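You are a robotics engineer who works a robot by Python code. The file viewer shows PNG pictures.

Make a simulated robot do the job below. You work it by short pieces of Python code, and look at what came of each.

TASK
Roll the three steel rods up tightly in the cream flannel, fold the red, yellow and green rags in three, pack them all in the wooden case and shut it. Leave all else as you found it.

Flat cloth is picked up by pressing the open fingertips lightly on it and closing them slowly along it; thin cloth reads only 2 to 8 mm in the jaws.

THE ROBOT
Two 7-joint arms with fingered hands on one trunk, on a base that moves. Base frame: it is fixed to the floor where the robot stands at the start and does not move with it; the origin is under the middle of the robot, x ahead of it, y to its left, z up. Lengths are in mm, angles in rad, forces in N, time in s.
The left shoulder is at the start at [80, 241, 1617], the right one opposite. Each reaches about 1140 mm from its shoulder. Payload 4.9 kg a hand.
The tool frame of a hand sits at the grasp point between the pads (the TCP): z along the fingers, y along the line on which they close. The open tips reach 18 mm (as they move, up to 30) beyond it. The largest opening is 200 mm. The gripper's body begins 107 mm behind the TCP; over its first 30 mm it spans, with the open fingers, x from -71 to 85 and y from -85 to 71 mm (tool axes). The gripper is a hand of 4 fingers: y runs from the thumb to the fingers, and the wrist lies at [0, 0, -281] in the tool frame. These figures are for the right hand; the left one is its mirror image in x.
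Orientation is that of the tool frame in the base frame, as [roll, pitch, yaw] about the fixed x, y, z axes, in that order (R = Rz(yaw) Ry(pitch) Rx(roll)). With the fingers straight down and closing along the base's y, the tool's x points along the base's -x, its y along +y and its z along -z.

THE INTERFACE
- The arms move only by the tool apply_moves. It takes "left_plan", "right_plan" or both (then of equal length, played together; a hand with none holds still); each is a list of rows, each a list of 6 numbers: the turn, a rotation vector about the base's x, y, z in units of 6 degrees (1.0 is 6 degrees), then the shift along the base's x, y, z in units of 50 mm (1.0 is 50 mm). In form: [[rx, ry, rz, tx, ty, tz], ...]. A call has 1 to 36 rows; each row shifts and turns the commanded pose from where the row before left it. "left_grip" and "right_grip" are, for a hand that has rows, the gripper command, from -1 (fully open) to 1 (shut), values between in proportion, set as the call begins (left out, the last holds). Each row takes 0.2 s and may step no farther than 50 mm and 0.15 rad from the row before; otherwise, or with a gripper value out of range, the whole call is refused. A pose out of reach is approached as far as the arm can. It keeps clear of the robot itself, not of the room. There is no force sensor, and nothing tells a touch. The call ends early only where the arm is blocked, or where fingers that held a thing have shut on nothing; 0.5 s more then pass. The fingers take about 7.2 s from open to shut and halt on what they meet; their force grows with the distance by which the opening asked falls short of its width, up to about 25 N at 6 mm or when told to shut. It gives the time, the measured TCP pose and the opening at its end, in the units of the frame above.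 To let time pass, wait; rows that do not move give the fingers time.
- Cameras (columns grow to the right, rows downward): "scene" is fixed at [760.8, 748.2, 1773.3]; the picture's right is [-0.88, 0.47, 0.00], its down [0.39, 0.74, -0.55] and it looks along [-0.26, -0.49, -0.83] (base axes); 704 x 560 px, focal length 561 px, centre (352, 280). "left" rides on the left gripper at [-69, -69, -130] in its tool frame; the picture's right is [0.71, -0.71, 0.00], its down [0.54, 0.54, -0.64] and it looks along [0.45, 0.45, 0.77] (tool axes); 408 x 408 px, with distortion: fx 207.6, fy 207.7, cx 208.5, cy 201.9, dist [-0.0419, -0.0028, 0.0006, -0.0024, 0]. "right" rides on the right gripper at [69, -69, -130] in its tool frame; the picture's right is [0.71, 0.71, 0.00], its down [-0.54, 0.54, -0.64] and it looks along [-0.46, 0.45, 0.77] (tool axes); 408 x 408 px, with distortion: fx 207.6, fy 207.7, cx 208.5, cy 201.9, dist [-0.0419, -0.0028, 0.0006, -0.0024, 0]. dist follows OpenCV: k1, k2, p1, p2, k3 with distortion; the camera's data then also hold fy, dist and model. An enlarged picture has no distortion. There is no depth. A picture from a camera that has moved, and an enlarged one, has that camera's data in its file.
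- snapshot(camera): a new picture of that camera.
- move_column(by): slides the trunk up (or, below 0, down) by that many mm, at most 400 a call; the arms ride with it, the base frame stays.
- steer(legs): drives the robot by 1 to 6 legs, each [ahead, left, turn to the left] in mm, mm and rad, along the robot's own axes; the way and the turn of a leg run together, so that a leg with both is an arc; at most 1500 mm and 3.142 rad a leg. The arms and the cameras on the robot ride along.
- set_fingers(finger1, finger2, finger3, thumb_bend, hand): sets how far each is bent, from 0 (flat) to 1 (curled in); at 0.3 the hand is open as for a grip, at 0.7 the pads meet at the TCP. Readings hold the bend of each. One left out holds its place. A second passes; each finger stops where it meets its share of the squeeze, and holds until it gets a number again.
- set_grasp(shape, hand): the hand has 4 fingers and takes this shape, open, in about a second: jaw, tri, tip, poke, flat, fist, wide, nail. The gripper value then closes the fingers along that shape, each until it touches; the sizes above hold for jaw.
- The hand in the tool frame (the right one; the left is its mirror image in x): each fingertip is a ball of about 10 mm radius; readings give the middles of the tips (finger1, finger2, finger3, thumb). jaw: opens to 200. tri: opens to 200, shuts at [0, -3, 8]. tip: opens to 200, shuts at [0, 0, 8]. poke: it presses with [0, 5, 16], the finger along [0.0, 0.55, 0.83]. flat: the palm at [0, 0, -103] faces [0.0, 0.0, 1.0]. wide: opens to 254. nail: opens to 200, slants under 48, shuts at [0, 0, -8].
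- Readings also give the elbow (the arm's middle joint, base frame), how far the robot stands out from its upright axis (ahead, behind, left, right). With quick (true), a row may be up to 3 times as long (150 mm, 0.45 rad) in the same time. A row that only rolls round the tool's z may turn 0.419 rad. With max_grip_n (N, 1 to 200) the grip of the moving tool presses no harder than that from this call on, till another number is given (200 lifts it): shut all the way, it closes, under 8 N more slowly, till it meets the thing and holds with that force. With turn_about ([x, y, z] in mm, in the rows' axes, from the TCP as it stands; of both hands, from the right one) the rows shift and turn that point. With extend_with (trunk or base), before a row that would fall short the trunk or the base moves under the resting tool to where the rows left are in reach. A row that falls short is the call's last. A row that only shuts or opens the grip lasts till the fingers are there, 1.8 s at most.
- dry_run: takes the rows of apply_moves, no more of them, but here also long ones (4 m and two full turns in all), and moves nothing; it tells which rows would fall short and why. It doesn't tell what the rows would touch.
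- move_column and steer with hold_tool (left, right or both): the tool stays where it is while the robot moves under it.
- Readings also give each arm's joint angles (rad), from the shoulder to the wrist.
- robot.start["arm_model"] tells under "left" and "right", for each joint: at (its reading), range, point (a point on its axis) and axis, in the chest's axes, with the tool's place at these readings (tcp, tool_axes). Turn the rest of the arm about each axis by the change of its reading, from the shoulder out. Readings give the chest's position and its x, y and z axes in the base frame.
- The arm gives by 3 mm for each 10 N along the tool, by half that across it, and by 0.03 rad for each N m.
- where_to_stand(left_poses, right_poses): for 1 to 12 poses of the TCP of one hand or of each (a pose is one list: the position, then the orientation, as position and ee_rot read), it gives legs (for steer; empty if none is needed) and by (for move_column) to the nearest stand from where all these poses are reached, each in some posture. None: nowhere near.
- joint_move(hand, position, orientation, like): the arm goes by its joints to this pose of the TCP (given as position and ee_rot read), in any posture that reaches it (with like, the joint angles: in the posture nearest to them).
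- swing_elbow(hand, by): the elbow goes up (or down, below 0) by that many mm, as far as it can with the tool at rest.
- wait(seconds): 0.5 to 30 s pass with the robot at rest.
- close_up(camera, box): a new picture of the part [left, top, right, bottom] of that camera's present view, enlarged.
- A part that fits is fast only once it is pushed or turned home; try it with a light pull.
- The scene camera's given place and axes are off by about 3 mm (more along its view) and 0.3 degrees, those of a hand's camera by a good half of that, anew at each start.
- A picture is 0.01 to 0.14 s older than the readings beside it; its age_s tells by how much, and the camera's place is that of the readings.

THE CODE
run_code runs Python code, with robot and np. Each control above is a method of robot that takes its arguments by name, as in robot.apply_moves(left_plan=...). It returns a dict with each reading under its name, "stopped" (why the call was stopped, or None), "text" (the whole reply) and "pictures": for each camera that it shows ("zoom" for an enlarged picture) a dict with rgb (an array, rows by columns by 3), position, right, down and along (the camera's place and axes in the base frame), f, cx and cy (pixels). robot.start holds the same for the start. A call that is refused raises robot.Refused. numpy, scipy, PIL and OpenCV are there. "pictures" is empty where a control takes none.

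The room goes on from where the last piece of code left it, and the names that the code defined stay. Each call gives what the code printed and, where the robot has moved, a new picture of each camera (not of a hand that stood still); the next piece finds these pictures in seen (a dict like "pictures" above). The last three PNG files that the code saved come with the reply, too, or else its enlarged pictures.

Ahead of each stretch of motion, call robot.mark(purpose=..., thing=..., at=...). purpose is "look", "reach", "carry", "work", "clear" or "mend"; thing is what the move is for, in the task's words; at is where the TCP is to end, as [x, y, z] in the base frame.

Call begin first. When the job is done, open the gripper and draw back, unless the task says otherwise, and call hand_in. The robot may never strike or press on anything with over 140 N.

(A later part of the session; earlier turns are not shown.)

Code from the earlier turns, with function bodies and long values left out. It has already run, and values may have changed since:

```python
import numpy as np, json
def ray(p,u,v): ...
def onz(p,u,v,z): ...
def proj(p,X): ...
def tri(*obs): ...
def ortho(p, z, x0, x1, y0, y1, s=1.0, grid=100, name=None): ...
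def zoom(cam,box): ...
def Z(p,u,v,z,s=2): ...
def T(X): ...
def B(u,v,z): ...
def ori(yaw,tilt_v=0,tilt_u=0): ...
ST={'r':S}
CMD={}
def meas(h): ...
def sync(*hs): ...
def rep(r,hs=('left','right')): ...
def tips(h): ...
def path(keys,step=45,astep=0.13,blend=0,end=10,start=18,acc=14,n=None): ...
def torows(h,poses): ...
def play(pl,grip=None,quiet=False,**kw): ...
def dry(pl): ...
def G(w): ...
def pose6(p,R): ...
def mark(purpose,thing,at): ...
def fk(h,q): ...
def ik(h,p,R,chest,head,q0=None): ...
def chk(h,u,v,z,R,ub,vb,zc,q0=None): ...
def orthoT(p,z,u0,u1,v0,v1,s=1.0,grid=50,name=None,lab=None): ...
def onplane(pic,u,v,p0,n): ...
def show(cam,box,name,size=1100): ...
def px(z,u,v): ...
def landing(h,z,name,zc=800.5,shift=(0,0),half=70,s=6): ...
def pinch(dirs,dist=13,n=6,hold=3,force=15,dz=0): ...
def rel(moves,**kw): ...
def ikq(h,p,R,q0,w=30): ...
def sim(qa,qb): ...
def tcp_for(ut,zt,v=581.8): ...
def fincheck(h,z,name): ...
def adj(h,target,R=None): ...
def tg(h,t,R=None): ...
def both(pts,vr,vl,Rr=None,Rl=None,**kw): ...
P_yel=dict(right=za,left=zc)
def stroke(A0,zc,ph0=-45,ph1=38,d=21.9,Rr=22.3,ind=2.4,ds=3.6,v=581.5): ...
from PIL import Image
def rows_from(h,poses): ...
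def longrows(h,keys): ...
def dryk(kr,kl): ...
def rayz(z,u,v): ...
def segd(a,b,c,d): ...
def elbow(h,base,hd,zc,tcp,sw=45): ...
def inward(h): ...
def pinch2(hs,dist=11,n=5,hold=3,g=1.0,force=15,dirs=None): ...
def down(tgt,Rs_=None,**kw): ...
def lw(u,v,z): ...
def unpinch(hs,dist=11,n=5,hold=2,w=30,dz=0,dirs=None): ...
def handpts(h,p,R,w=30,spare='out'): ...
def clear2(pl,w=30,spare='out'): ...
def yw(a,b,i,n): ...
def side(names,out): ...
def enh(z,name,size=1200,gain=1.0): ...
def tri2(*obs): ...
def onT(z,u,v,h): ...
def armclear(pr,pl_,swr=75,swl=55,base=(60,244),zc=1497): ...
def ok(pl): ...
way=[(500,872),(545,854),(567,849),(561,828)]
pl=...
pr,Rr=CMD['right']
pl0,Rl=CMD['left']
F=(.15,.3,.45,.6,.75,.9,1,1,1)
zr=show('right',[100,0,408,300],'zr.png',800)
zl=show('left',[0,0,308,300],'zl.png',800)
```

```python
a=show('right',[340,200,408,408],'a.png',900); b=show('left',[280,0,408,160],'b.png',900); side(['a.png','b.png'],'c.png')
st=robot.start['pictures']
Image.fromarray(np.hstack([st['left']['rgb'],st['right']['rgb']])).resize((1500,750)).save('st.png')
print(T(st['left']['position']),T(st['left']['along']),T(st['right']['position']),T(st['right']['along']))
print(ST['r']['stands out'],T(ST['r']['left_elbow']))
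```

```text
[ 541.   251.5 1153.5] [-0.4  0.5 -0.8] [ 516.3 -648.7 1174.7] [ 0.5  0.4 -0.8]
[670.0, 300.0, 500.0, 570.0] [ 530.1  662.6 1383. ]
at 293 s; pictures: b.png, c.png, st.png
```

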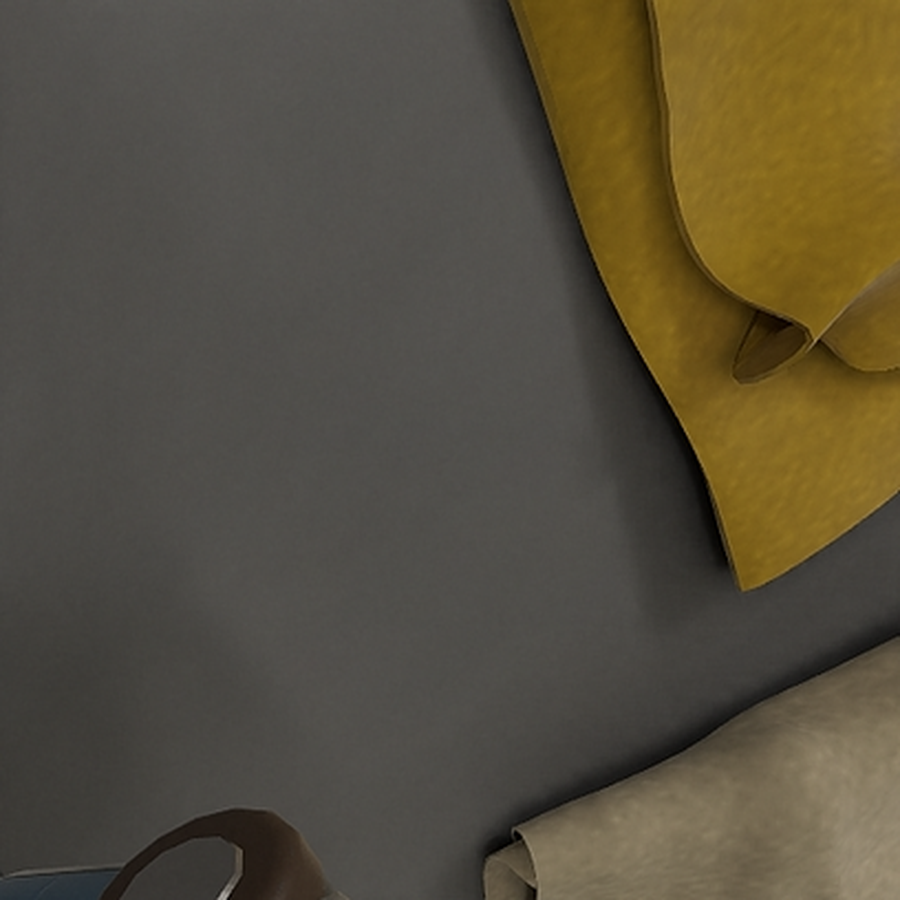

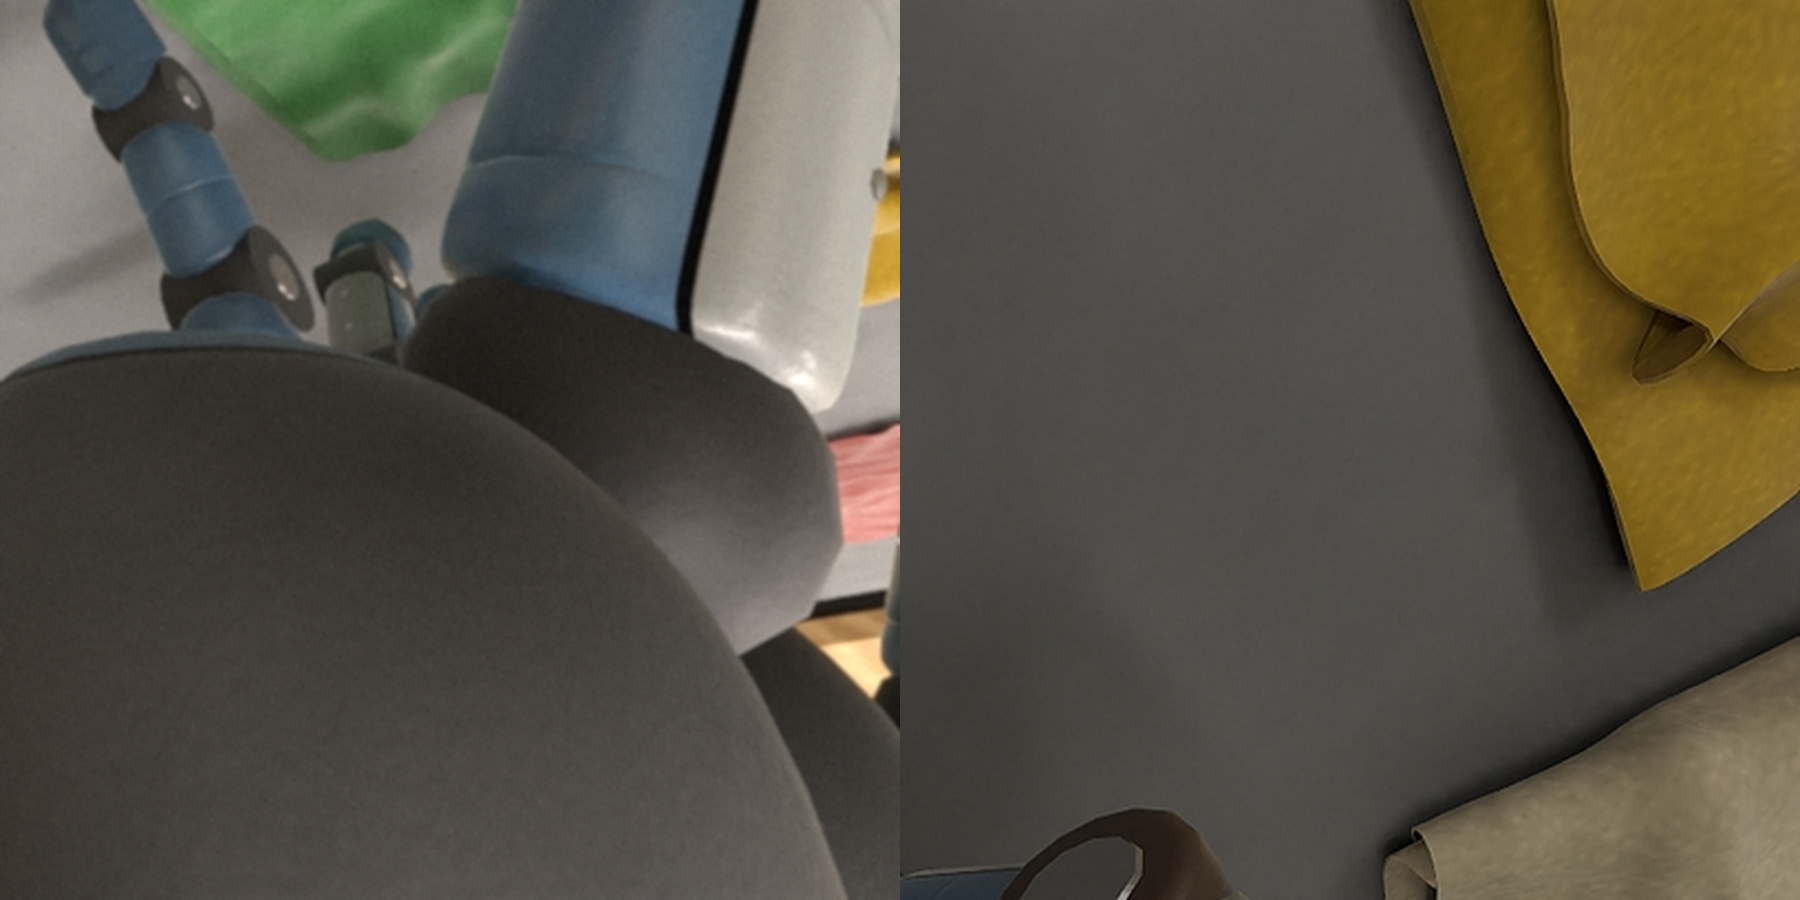

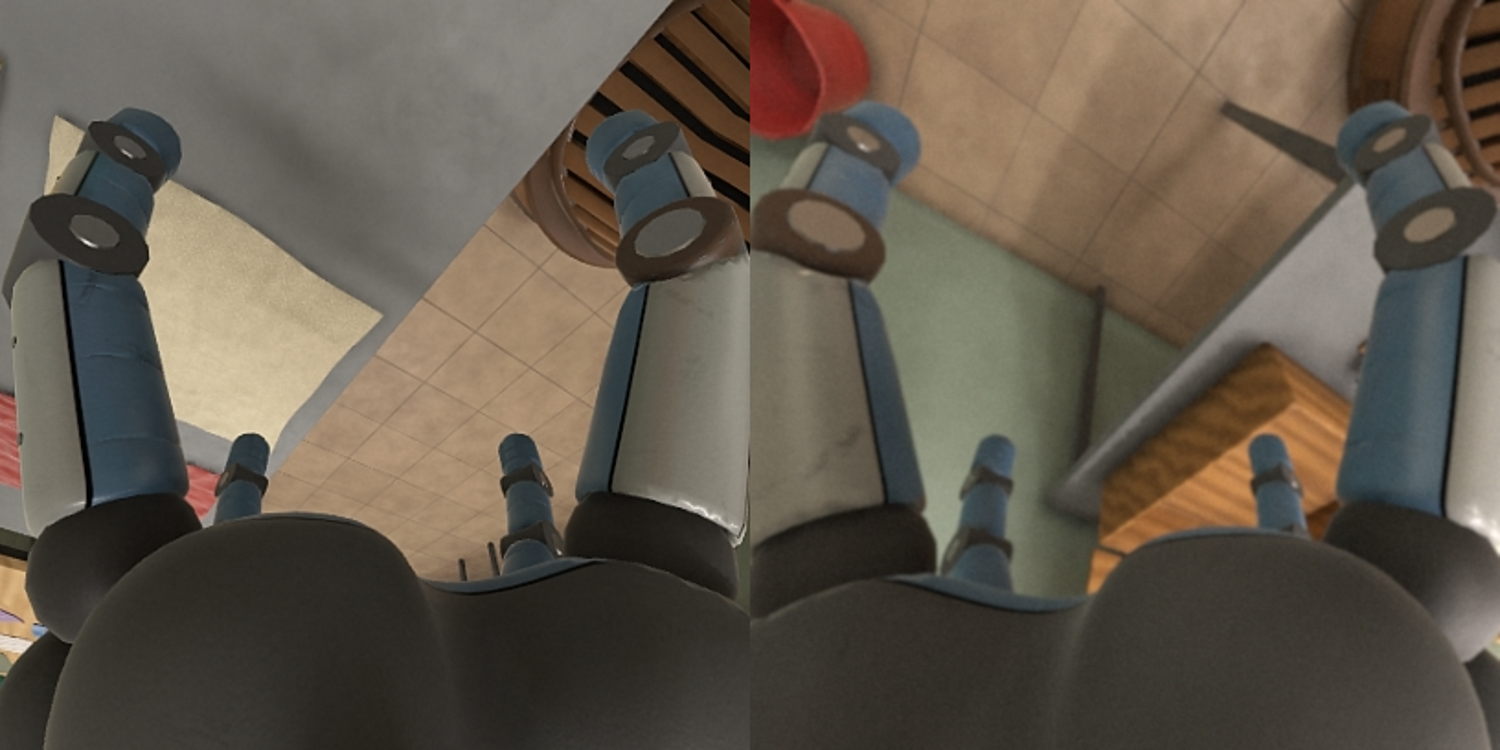

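```python
p=st['left']; print({k:v for k,v in p.items() if k!='rgb'})
im=Image.fromarray(p['rgb'][270:408,0:70]).resize((560,1104),Image.LANCZOS); im2=Image.fromarray(P_yel[0]['rgb'] if isinstance(P_yel,(list,tuple)) else list(P_yel.values())[0]['rgb']).resize((900,900)); 
im.save('a.png'); im2.save('b.png'); side(['a.png','b.png'],'c.png')
for uv in [(3,292),(3,305),(10,330),(10,345),(5,360)]:
    o,d=ray(p,*uv); print(uv,T(d).round(2),T(o+d*(800-o[2])/d[2]) if d[2]<0 else None)
```

```text
{'position': array([ 489.6,  341. , 1153.5]), 'right': array([-0.7, -0.7,  0. ]), 'down': array([-0.5,  0.5,  0.6]), 'along': array([-0.5,  0.5, -0.8]), 'f': 207.6, 'cx': 208.5, 'cy': 201.9, 'fy': 207.7, 'dist': array([-0., -0.,  0., -0.,  0.]), 'model': 'radial', 'age_s': 0.032}
(3, 292) [ 0.2  0.9 -0.3] [ 750.2 1305.   800. ]
(3, 305) [ 0.2  0.9 -0.3] [ 749.3 1448.9  800. ]
(10, 330) [ 0.1  1.  -0.2] [ 715.  1804.9  800. ]
(10, 345) [ 0.1  1.  -0.2] [ 709.1 2149.3  800. ]
(5, 360) [ 0.1  1.  -0.1] [ 737.  2706.7  800. ]
at 293 s; pictures: a.png, b.png, c.png
```

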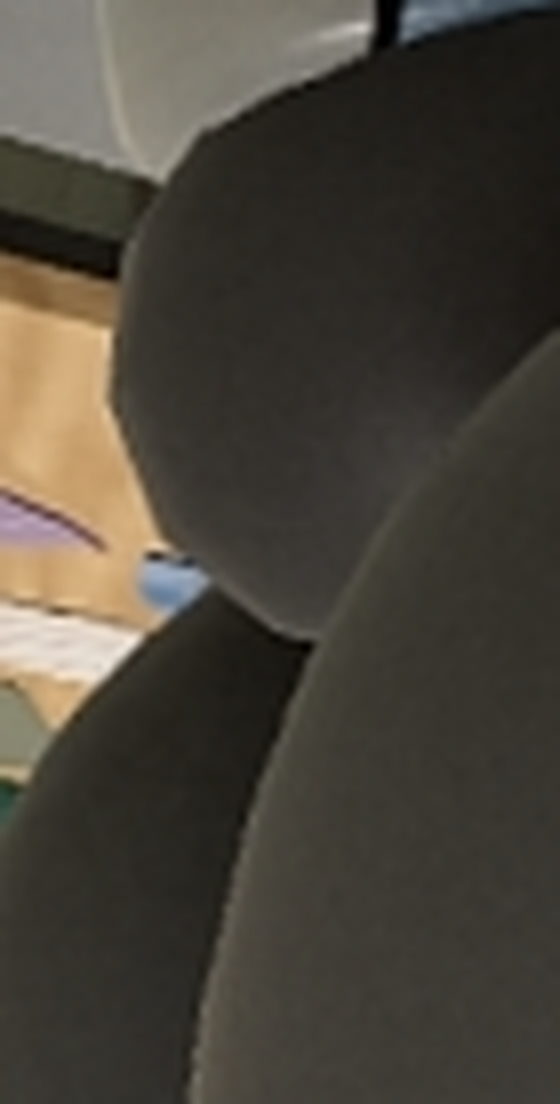

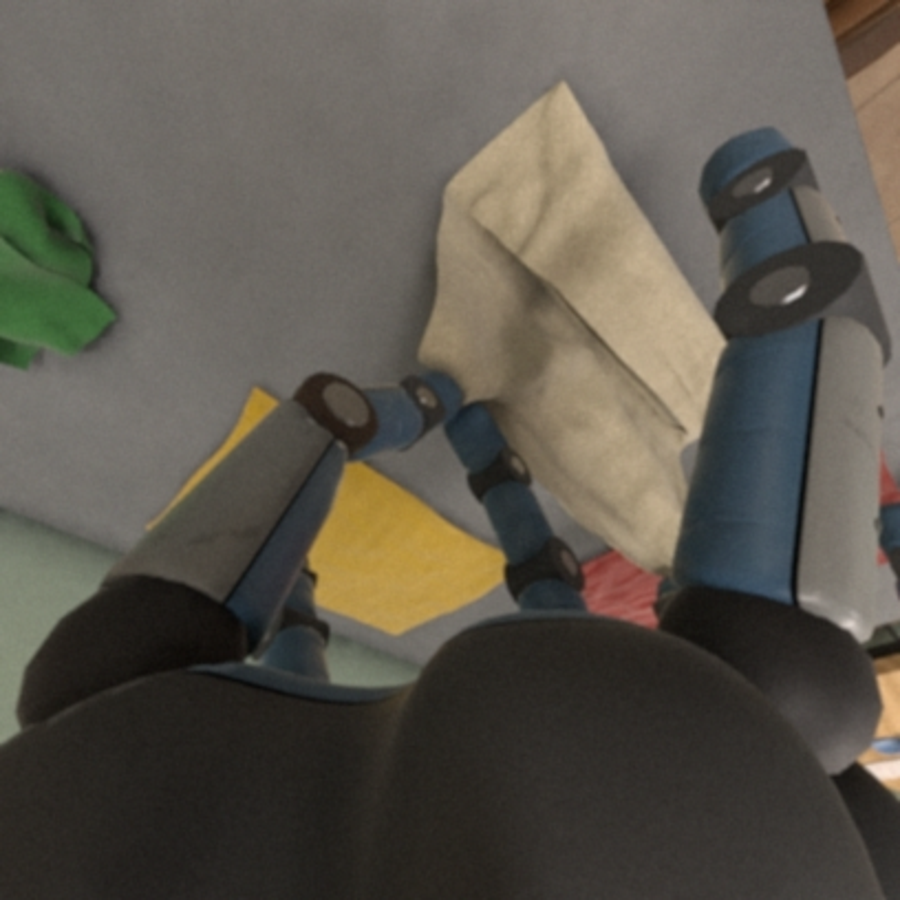

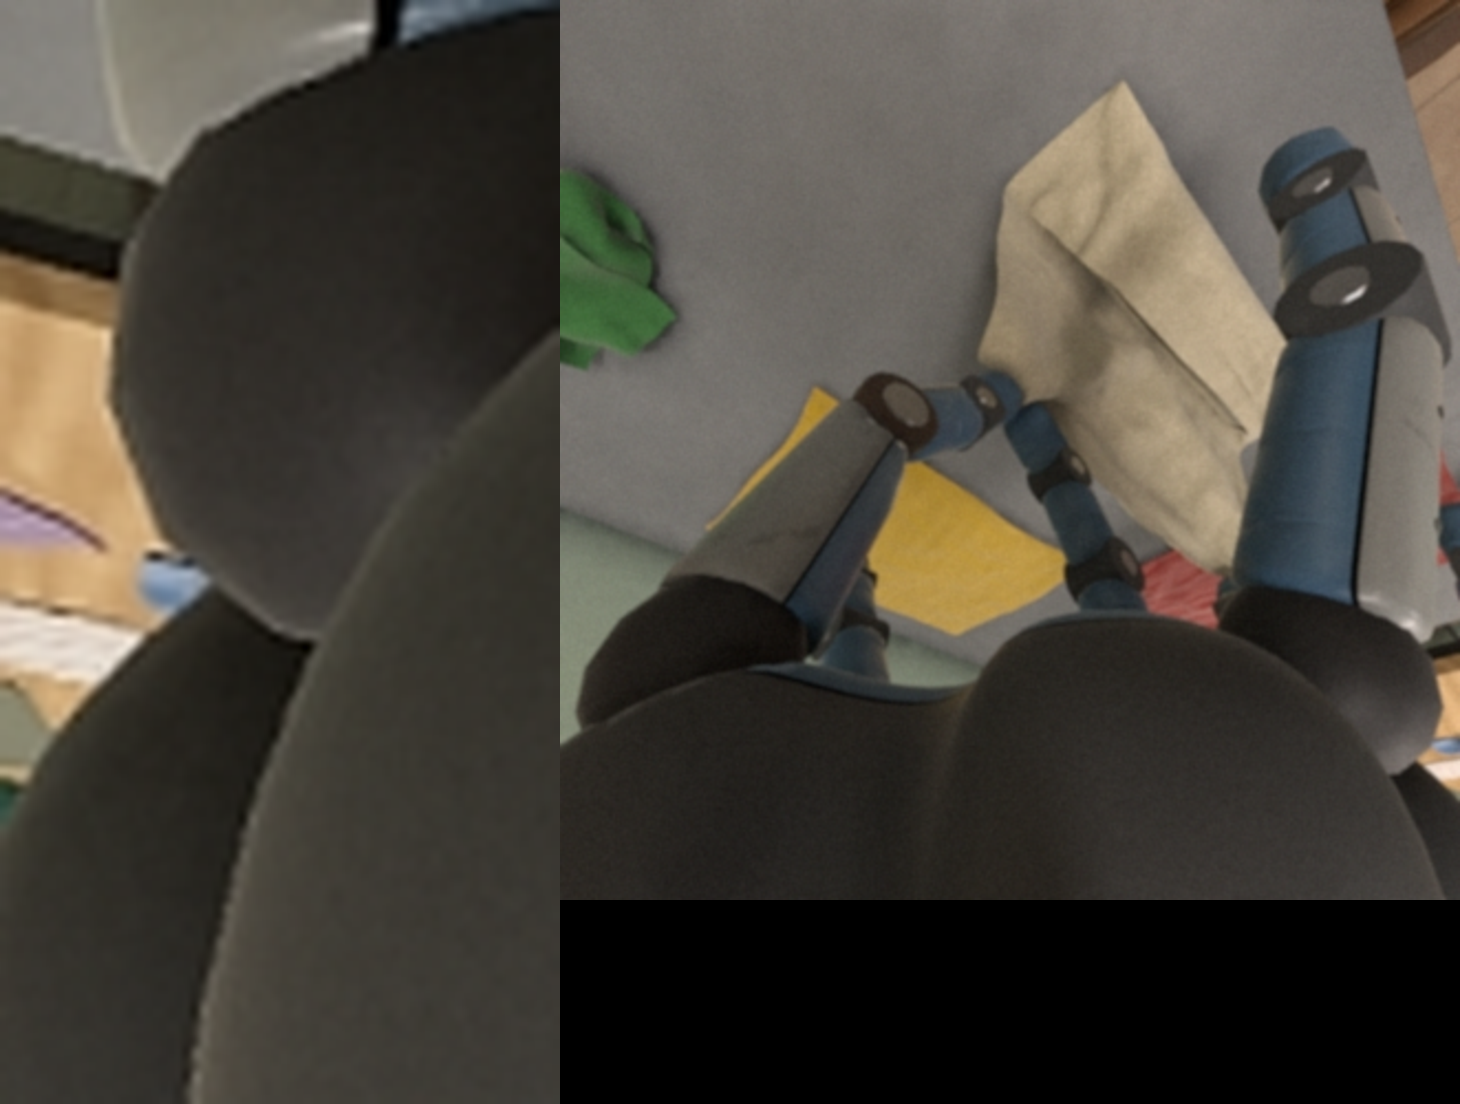

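```python
mark('reach','red rag: corners of its near edge',B(439,838,850))
r=robot.steer(legs=[[-30,665,0]]); ST['r']=r; sync('right','left')
print(r['stopped'],T(r['chest position']),r['robot x, y, heading'],T(meas('right')[0]),T(meas('left')[0]))
pl=path({'right':[tg('right',(455,822,870),ori(0)),tg('right',(440,836,845),ori(0))],'left':[tg('left',(455,1030,870),ori(-180)),tg('left',(440,1042,845),ori(-180))]},blend=20,step=35)
print(clear2(pl))
if r['stopped'] is None and ok(pl):
    r=play(pl,grip={'right':G(30),'left':G(30)})
    zr=zoom('right',[100,60,408,340]); zl=zoom('left',[0,60,308,340])
    zr2=zoom('right',[130,90,300,260]); zl2=zoom('left',[110,90,280,260])
    landing('right',zr2,'a.png',zc=804); landing('left',zl2,'b.png',zc=804); side(['b.png','a.png'],'c.png')
    orthoT(zr,804,400,840,780,1100,s=2,grid=20,name='a.png');orthoT(zl,804,400,840,780,1100,s=2,grid=20,name='b.png'); side(['b.png','a.png'],'d.png'); Image.open('c.png').save('c2.png')
```

```text
None [  29.3  905.3 1496.9] [-132.7, 896.7, 0.173] [529.4 782.2 882.5] [532.1 974.9 882.8]
[47, 51, 56, 59, 59, 58]
right t=299.1 T [440.7 836.6 845.1] err [ 0.1  1.1 -0.3] rot err 0.2 w 31.6 tip bend [0.0, 0.64, 0.0, 0.64] q [0.621, 1.18, -2.265, 2.03, 0.86, -1.201, 0.122]
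left t=299.1 T [ 439.4 1043.7  844.3] err [-0.2  1.7 -0.1] rot err 0.3 w 30.6 tip bend [0.0, 0.64, 0.0, 0.64] q [0.656, 1.321, -2.395, 2.077, 0.859, -1.045, 0.159]
at 299 s; pictures: scene, right, left, b.png, d.png, c2.png
```

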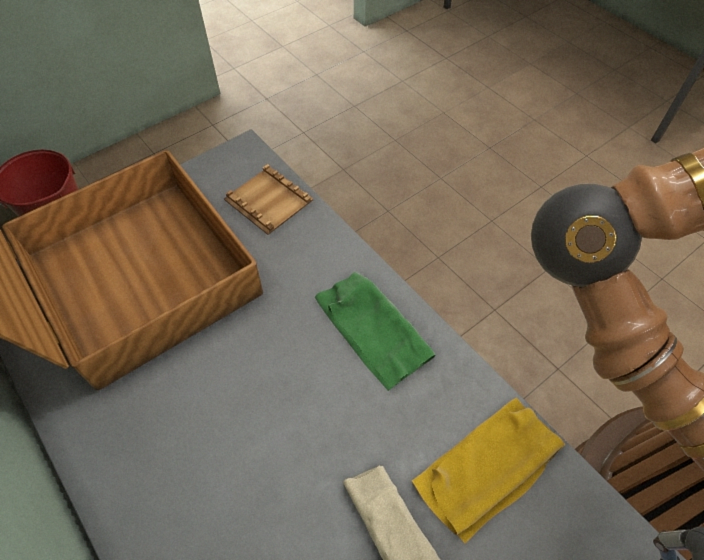

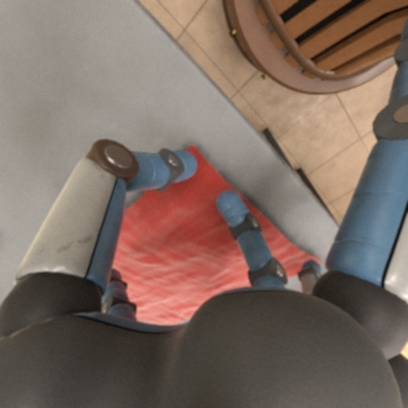

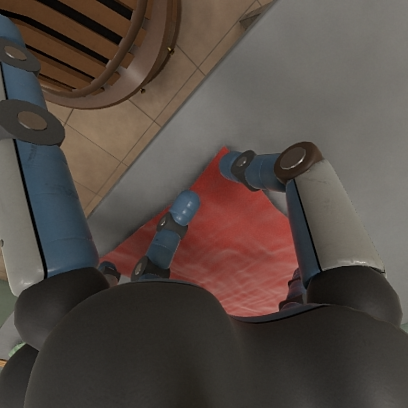

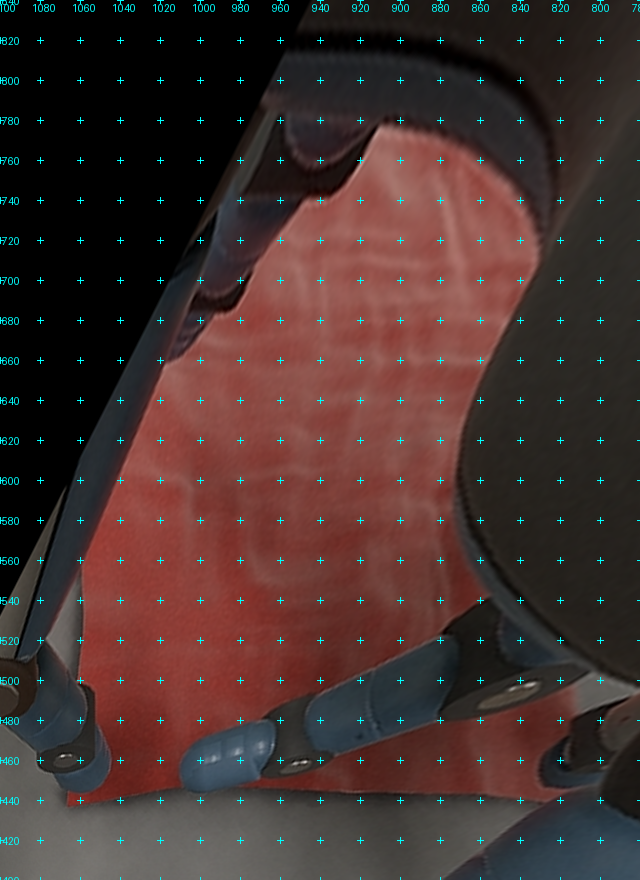

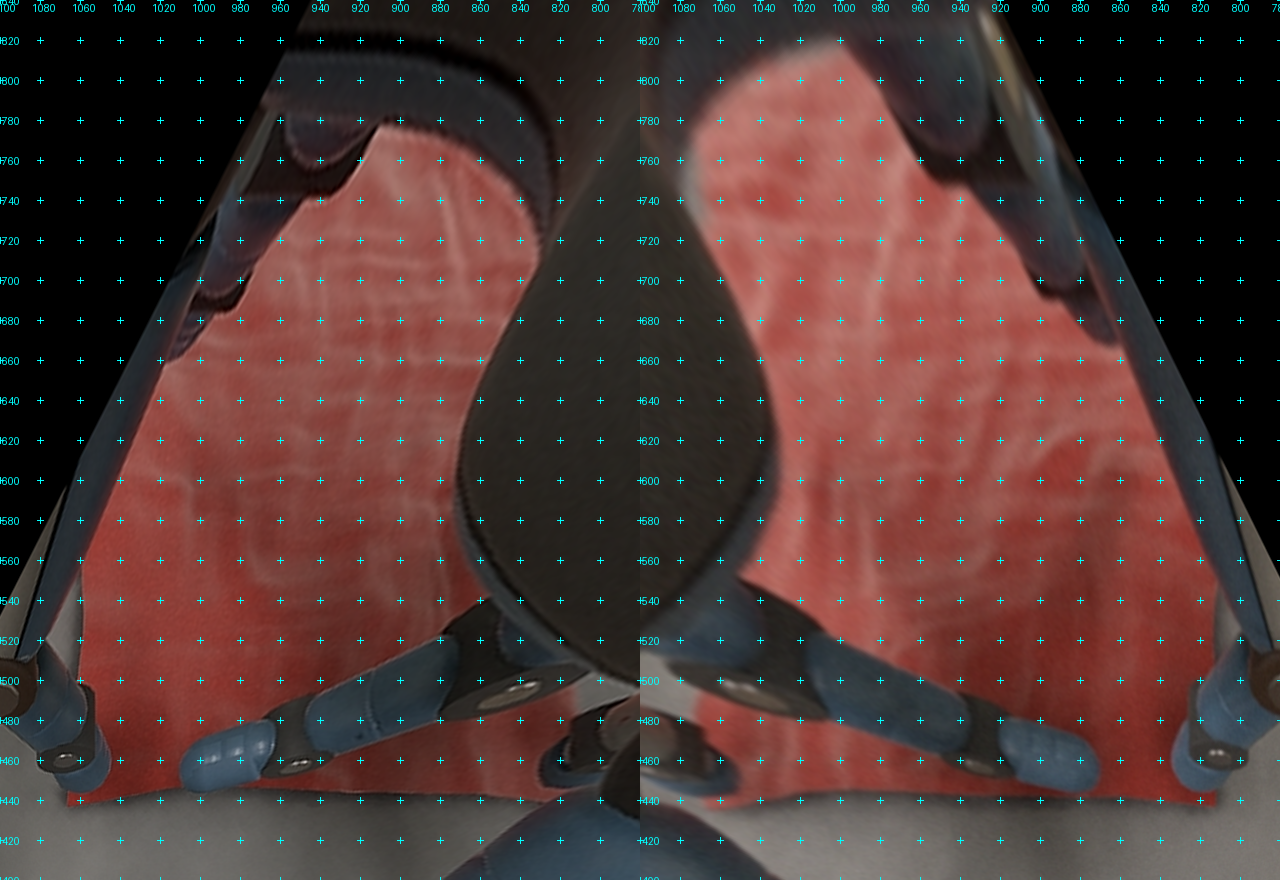

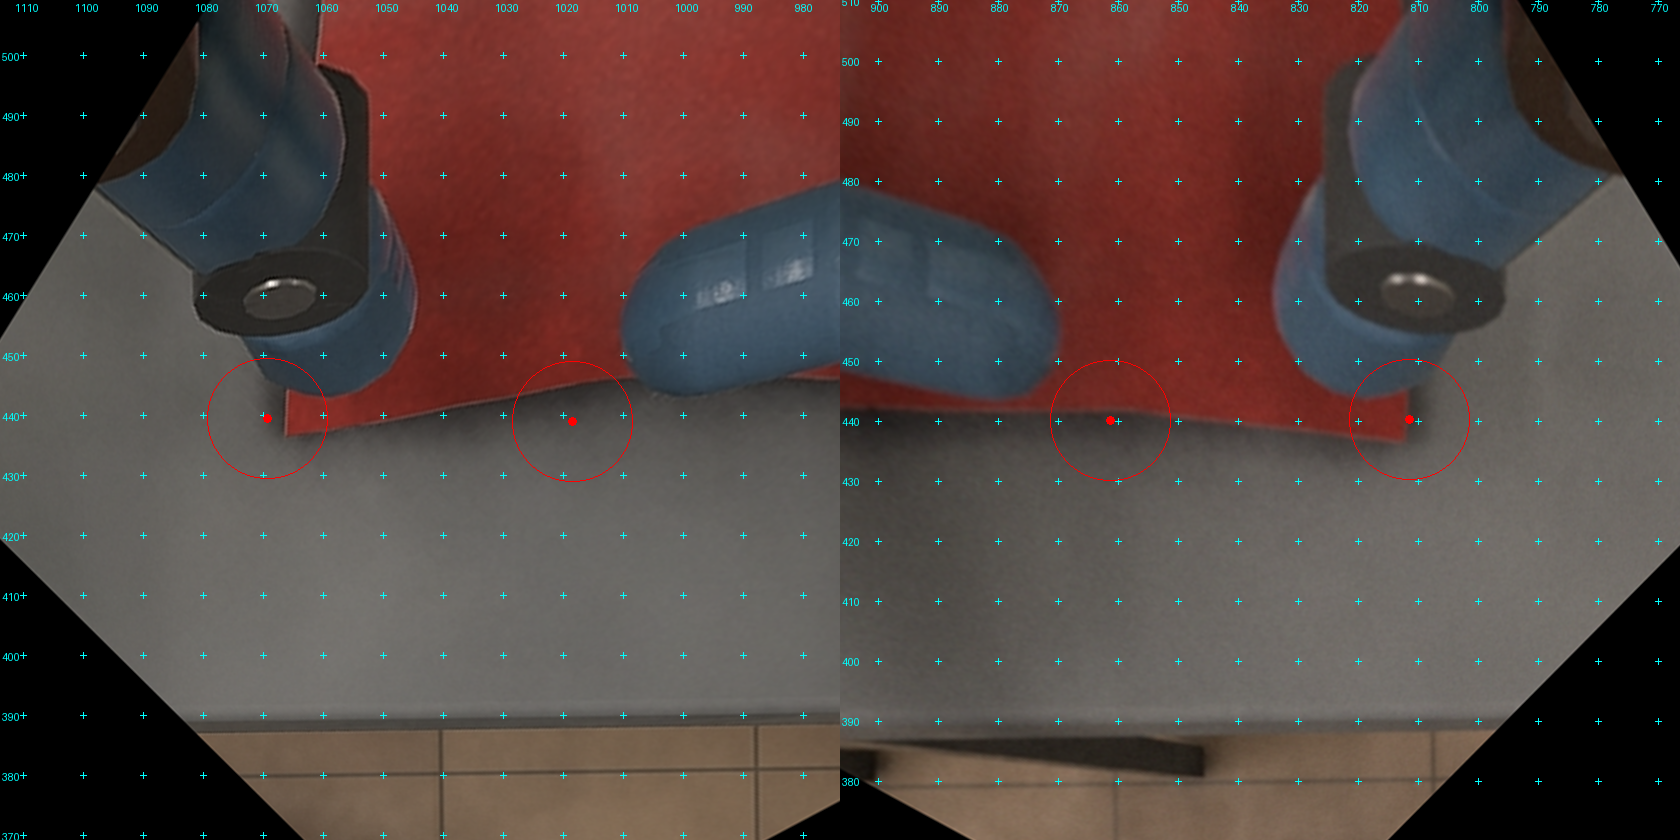

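```python
pl=path({'right':[adj('right',(445.8,842.9,830),ori(-5)),adj('right',(445.8,842.9,817.6),ori(-5))],'left':[adj('left',(448.5,1035.3,830),ori(-171)),adj('left',(448.5,1035.3,817.6),ori(-171))]},n=5,blend=3)
r=play(pl)
r=pinch2(('right','left'),dist=9,force=8)
mark('work','red rag: fold it in three',B(829,852,910))
r=play(rel({'right':[(14,0,32)],'left':[(14,0,32)]}))
zr=show('right',[130,80,330,280],'a.png',700); zl=show('left',[80,80,280,280],'b.png',700); side(['b.png','a.png'],'c.png')
```

```text
right t=300.5 T [445.5 842.4 819.6] err [-0.1  0.6  1.7] rot err 0.3 w 31.2 tip bend [0.0, 0.64, 0.0, 0.64] q [0.623, 1.122, -2.264, 1.958, 0.84, -1.189, 0.173]
left t=300.5 T [ 448.5 1034.7  819.8] err [-0.2  1.1  2.1] rot err 0.4 w 30.1 tip bend [0.0, 0.64, 0.0, 0.64] q [0.667, 1.248, -2.374, 1.998, 0.85, -1.056, 0.246]
right t=302.6 T [446.6 851.3 822.7] err [0.1 0.5 4.8] rot err 0.2 w 0.0 tip bend [0.0, 0.68, 0.0, 0.7] q [0.606, 1.117, -2.248, 1.955, 0.845, -1.203, 0.176]
left t=302.6 T [ 450.3 1026.4  818.8] err [0.2 1.6 1.1] rot err 0.2 w 5.2 tip bend [0.13, 0.68, 0.11, 0.7] q [0.649, 1.239, -2.361, 1.988, 0.857, -1.066, 0.25]
right t=304.5 T [460.2 851.5 850.2] err [-0.2  0.7  0.3] rot err 0.2 w 0.0 tip bend [0.0, 0.69, 0.0, 0.7] q [0.607, 1.155, -2.204, 1.99, 0.894, -1.232, 0.164]
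left t=304.5 T [ 464.1 1025.4  849.4] err [ 0.   0.7 -0.3] rot err 0.2 w 5.2 tip bend [0.26, 0.68, 0.26, 0.7] q [0.646, 1.295, -2.321, 2.028, 0.916, -1.082, 0.241]
at 305 s; pictures: scene, right, left, a.png, b.png, c.png
```

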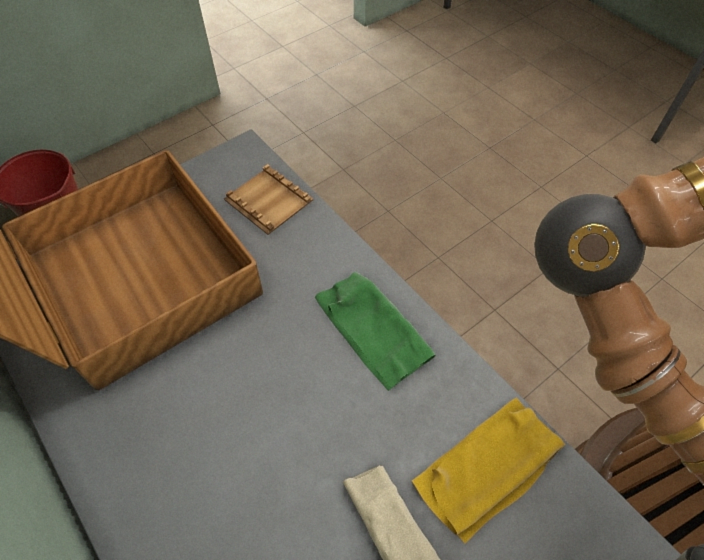

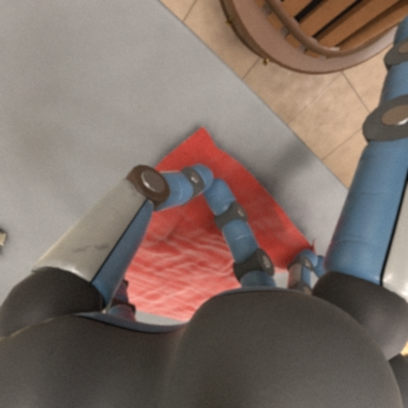

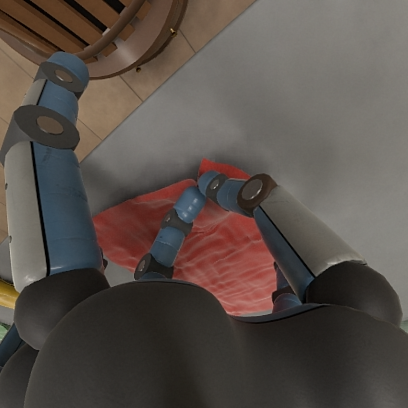

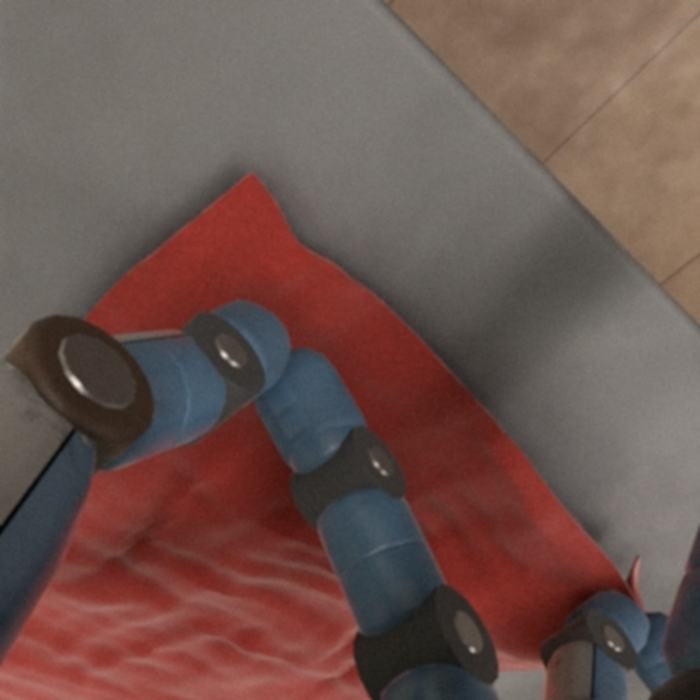

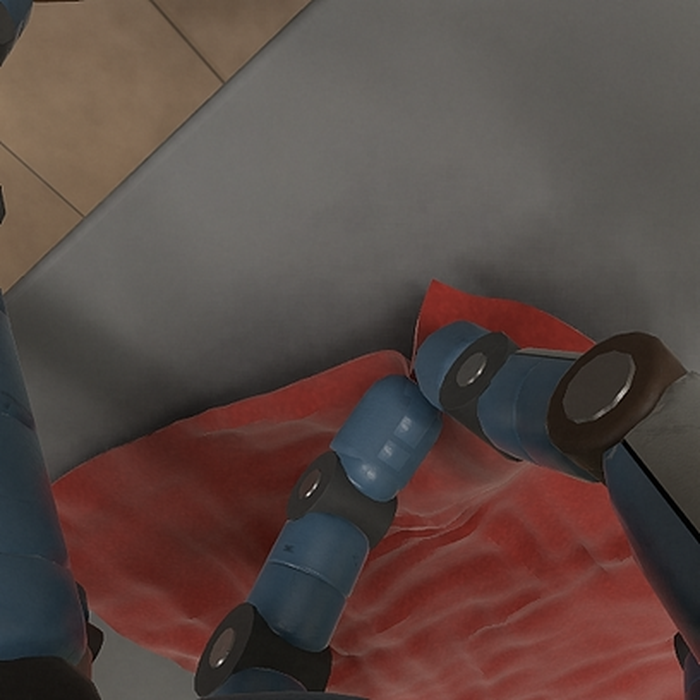

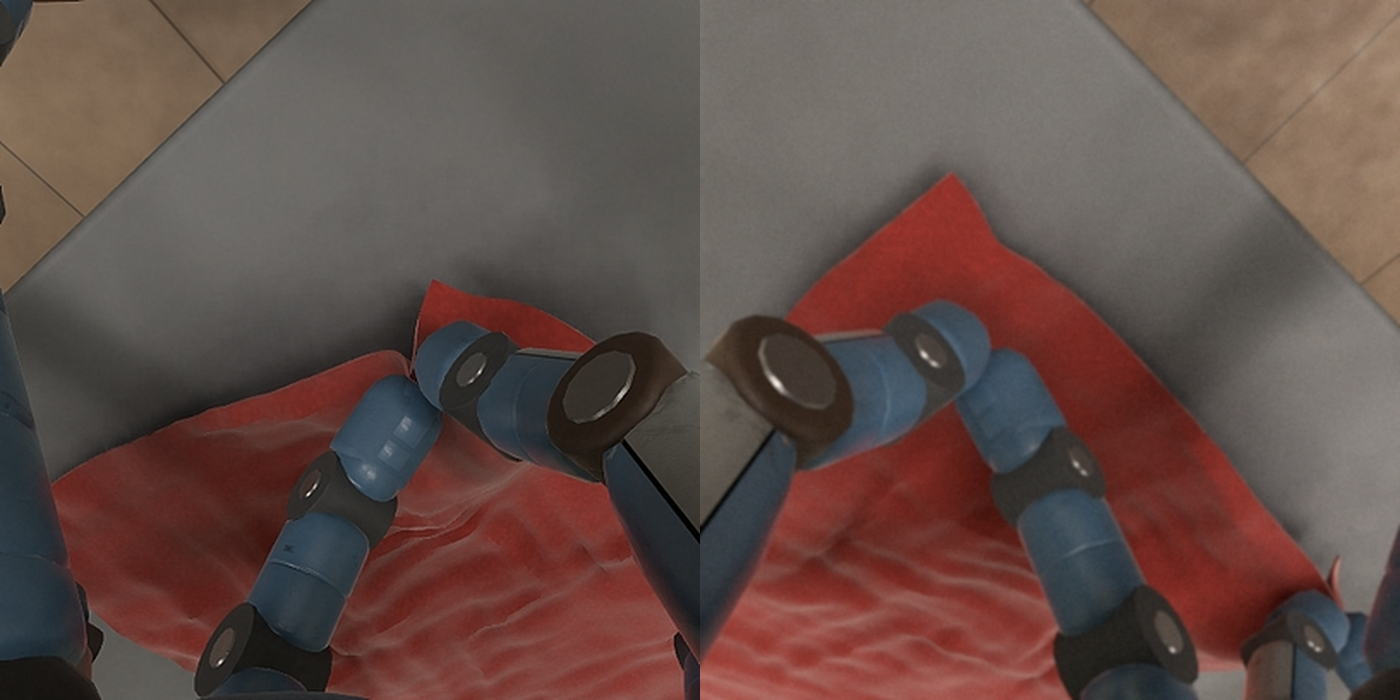

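```python
orthoT(zr,804,410,520,790,940,s=6,grid=10,name='a.png')
zl=zoom('left',[70,160,220,290]); orthoT(zl,804,410,520,790,940,s=6,grid=10,name='b.png'); side(['b.png','a.png'],'c.png')
```

```text
at 305 s; pictures: a.png, b.png, c.png
```

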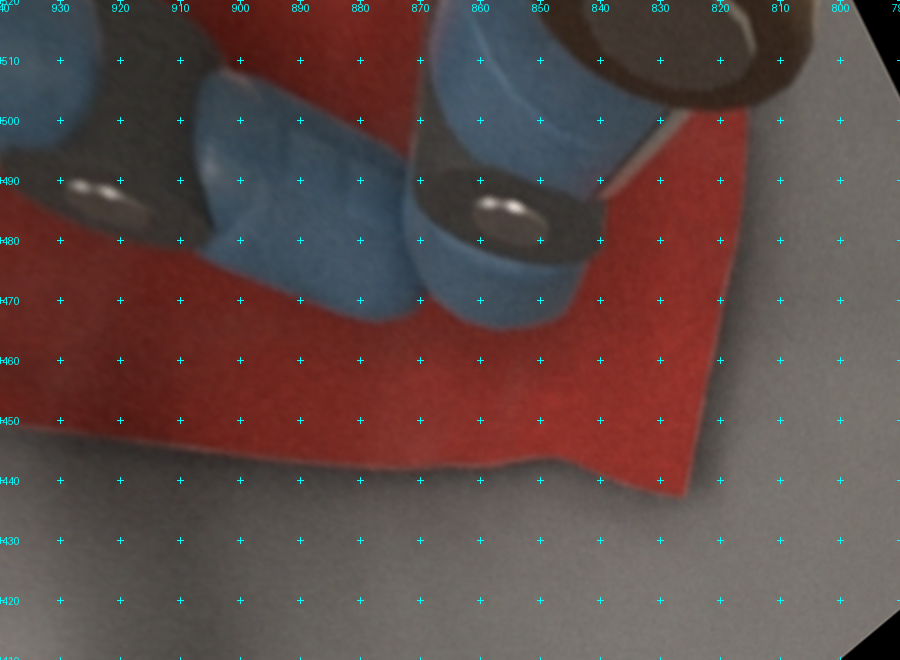

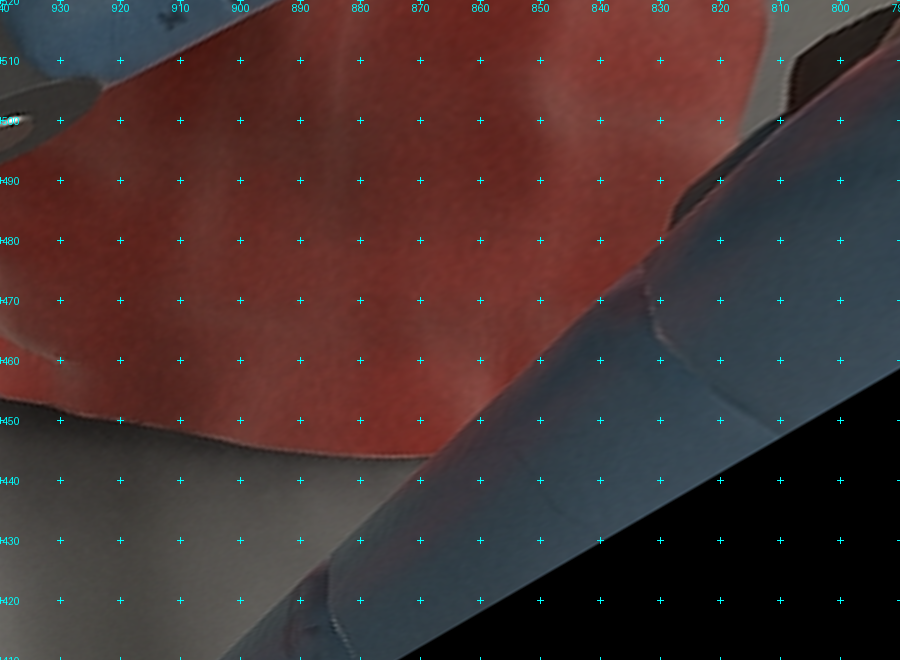

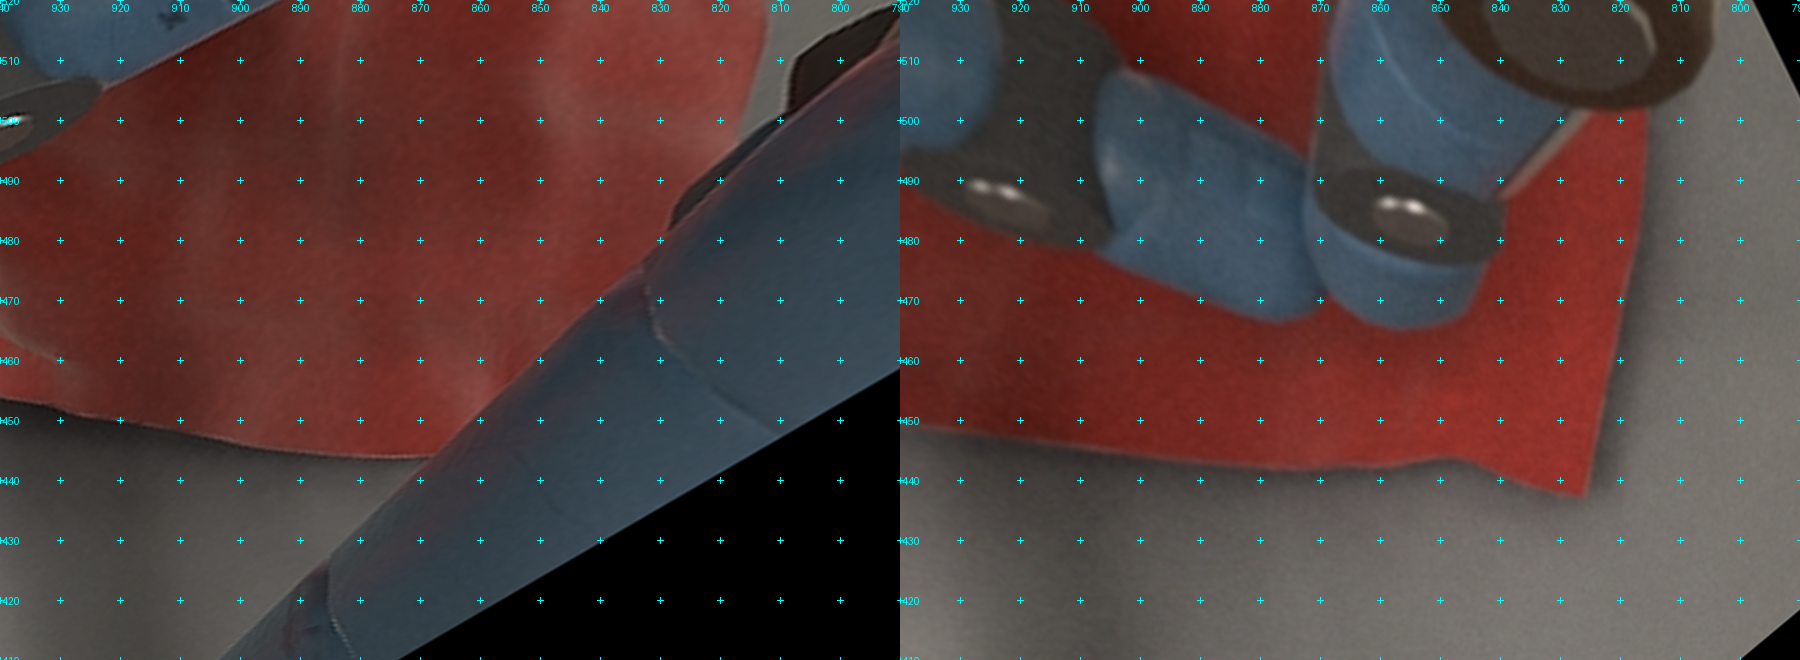

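```python
mark('mend','red rag: pinch its right corner again',B(450,855,817))
Rq=ori(-2)
pl=path({'right':[adj('right',(452,853.5,840),Rq),adj('right',(450.5,854.5,830),Rq)]},n=7); print(clear2(pl,35))
r=play(pl,grip={'right':G(35)})
r=down({'right':(450.5,854.5,817.8)},n=3); print(tips('right'))
r=pinch2(('right',),dist=7,n=6,hold=3,force=10)
r=play(rel({'right':[(13,-1,32)]}))
zr=show('right',[130,80,330,280],'a.png',900)
```

```text
[24, 24, 25, 26, 27, 27, 27]
right t=306.7 T [450.4 854.6 829.3] err [-0.3  0.8 -0.4] rot err 0.2 w 35.4 tip bend [0.0, 0.63, 0.0, 0.63] q [0.581, 1.14, -2.241, 1.96, 0.867, -1.201, 0.138]
right t=307.8 T [450.6 854.8 819.8] err [-0.2  1.2  1.6] rot err 0.2 w 36.4 tip bend [0.0, 0.63, 0.0, 0.63] q [0.578, 1.127, -2.248, 1.939, 0.859, -1.192, 0.133]
[[308.3 859.7 830.4]
 [451.4 881.3 811.7]
 [597.1 849.8 833.1]
 [449.9 828.1 811.9]]
right t=310.1 T [451.3 862.6 819.9] err [0.2 2.  1.7] rot err 0.1 w 1.1 tip bend [0.15, 0.69, 0.12, 0.7] q [0.564, 1.119, -2.236, 1.93, 0.86, -1.197, 0.134]
right t=311.1 T [463.9 860.8 850.3] err [-0.2  1.2  0.1] rot err 0.1 w 0.8 tip bend [0.25, 0.69, 0.25, 0.7] q [0.572, 1.161, -2.196, 1.972, 0.908, -1.227, 0.12]
at 311 s; pictures: scene, right, a.png
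```

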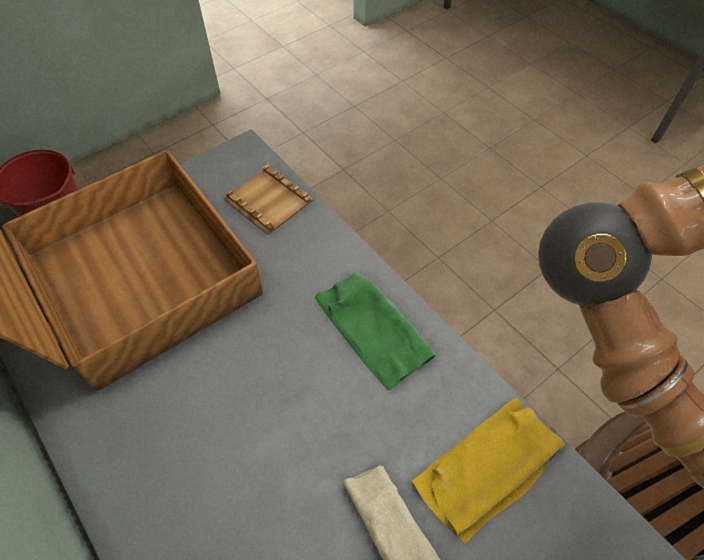

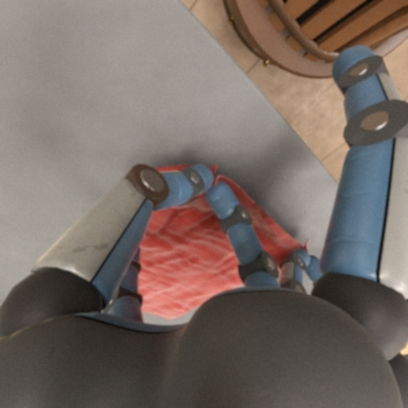

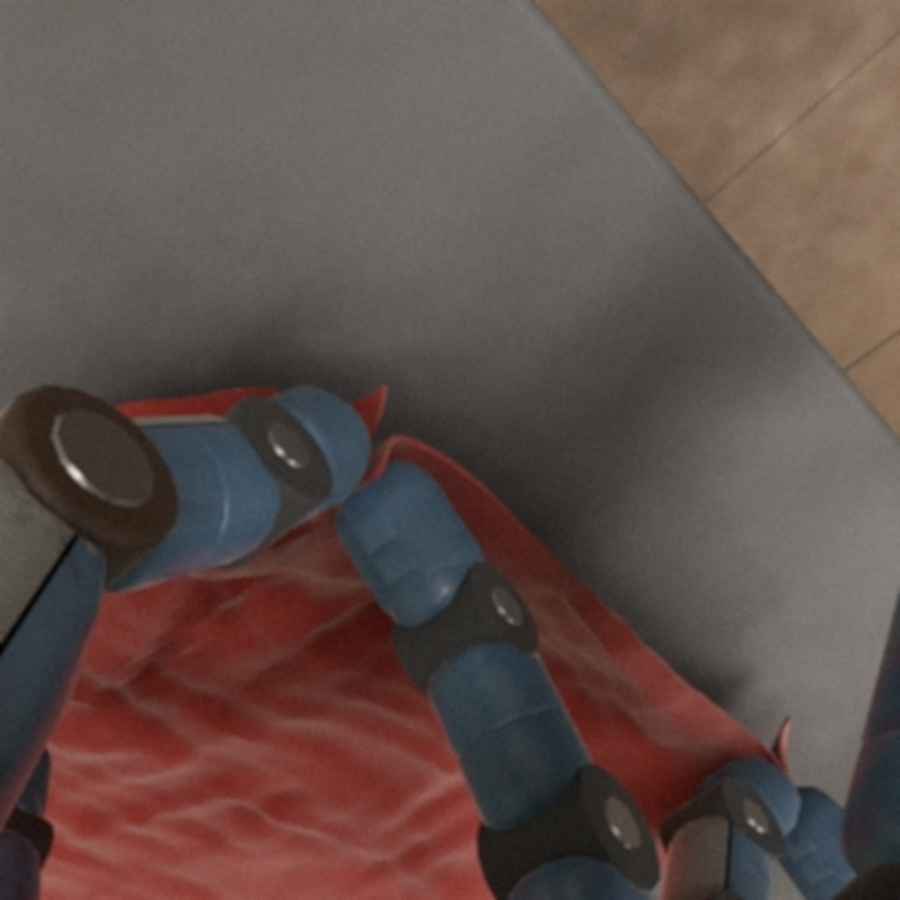

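```python
way=[(560,-2,945),(655,-4,1025),(697,-5,1042),(762,-5,978),(826,-5,912)]
pl=path({'right':[adj('right',(u,861+dv,z),ori(0)) for u,dv,z in way],'left':[adj('left',(u,1025+dv,z),ori(-180)) for u,dv,z in way]},step=30,blend=12,end=8)
if ok(pl):
    mark('work','red rag: lay the middle third over the far third',B(826,856,912))
    r=play(pl)
    zr=show('right',[60,0,408,300],'zr.png',800); zl=show('left',[0,0,348,300],'zl.png',800); side(['zl.png','zr.png'],'d.png')
    orthoT(zr,806,650,850,780,1100,s=2.5,grid=20,name='a.png');orthoT(zl,806,650,850,780,1100,s=2.5,grid=20,name='b.png'); side(['b.png','a.png'],'c.png'); Image.open('d.png').save('d2.png')
```

```text
right t=315.7 T [826.  856.1 910.7] err [-0.3  1.3 -1.2] rot err 0.3 w 0.8 tip bend [0.26, 0.69, 0.26, 0.7] q [0.243, 1.258, -1.812, 0.983, 1.424, -1.196, -0.754]
left t=315.7 T [ 826.6 1019.3  912.3] err [ 0.4  0.1 -0.3] rot err 0.1 w 5.7 tip bend [0.26, 0.68, 0.26, 0.7] q [0.307, 1.349, -1.981, 1.035, 1.574, -1.103, -0.799]
at 316 s; pictures: scene, right, left, b.png, c.png, d2.png
```

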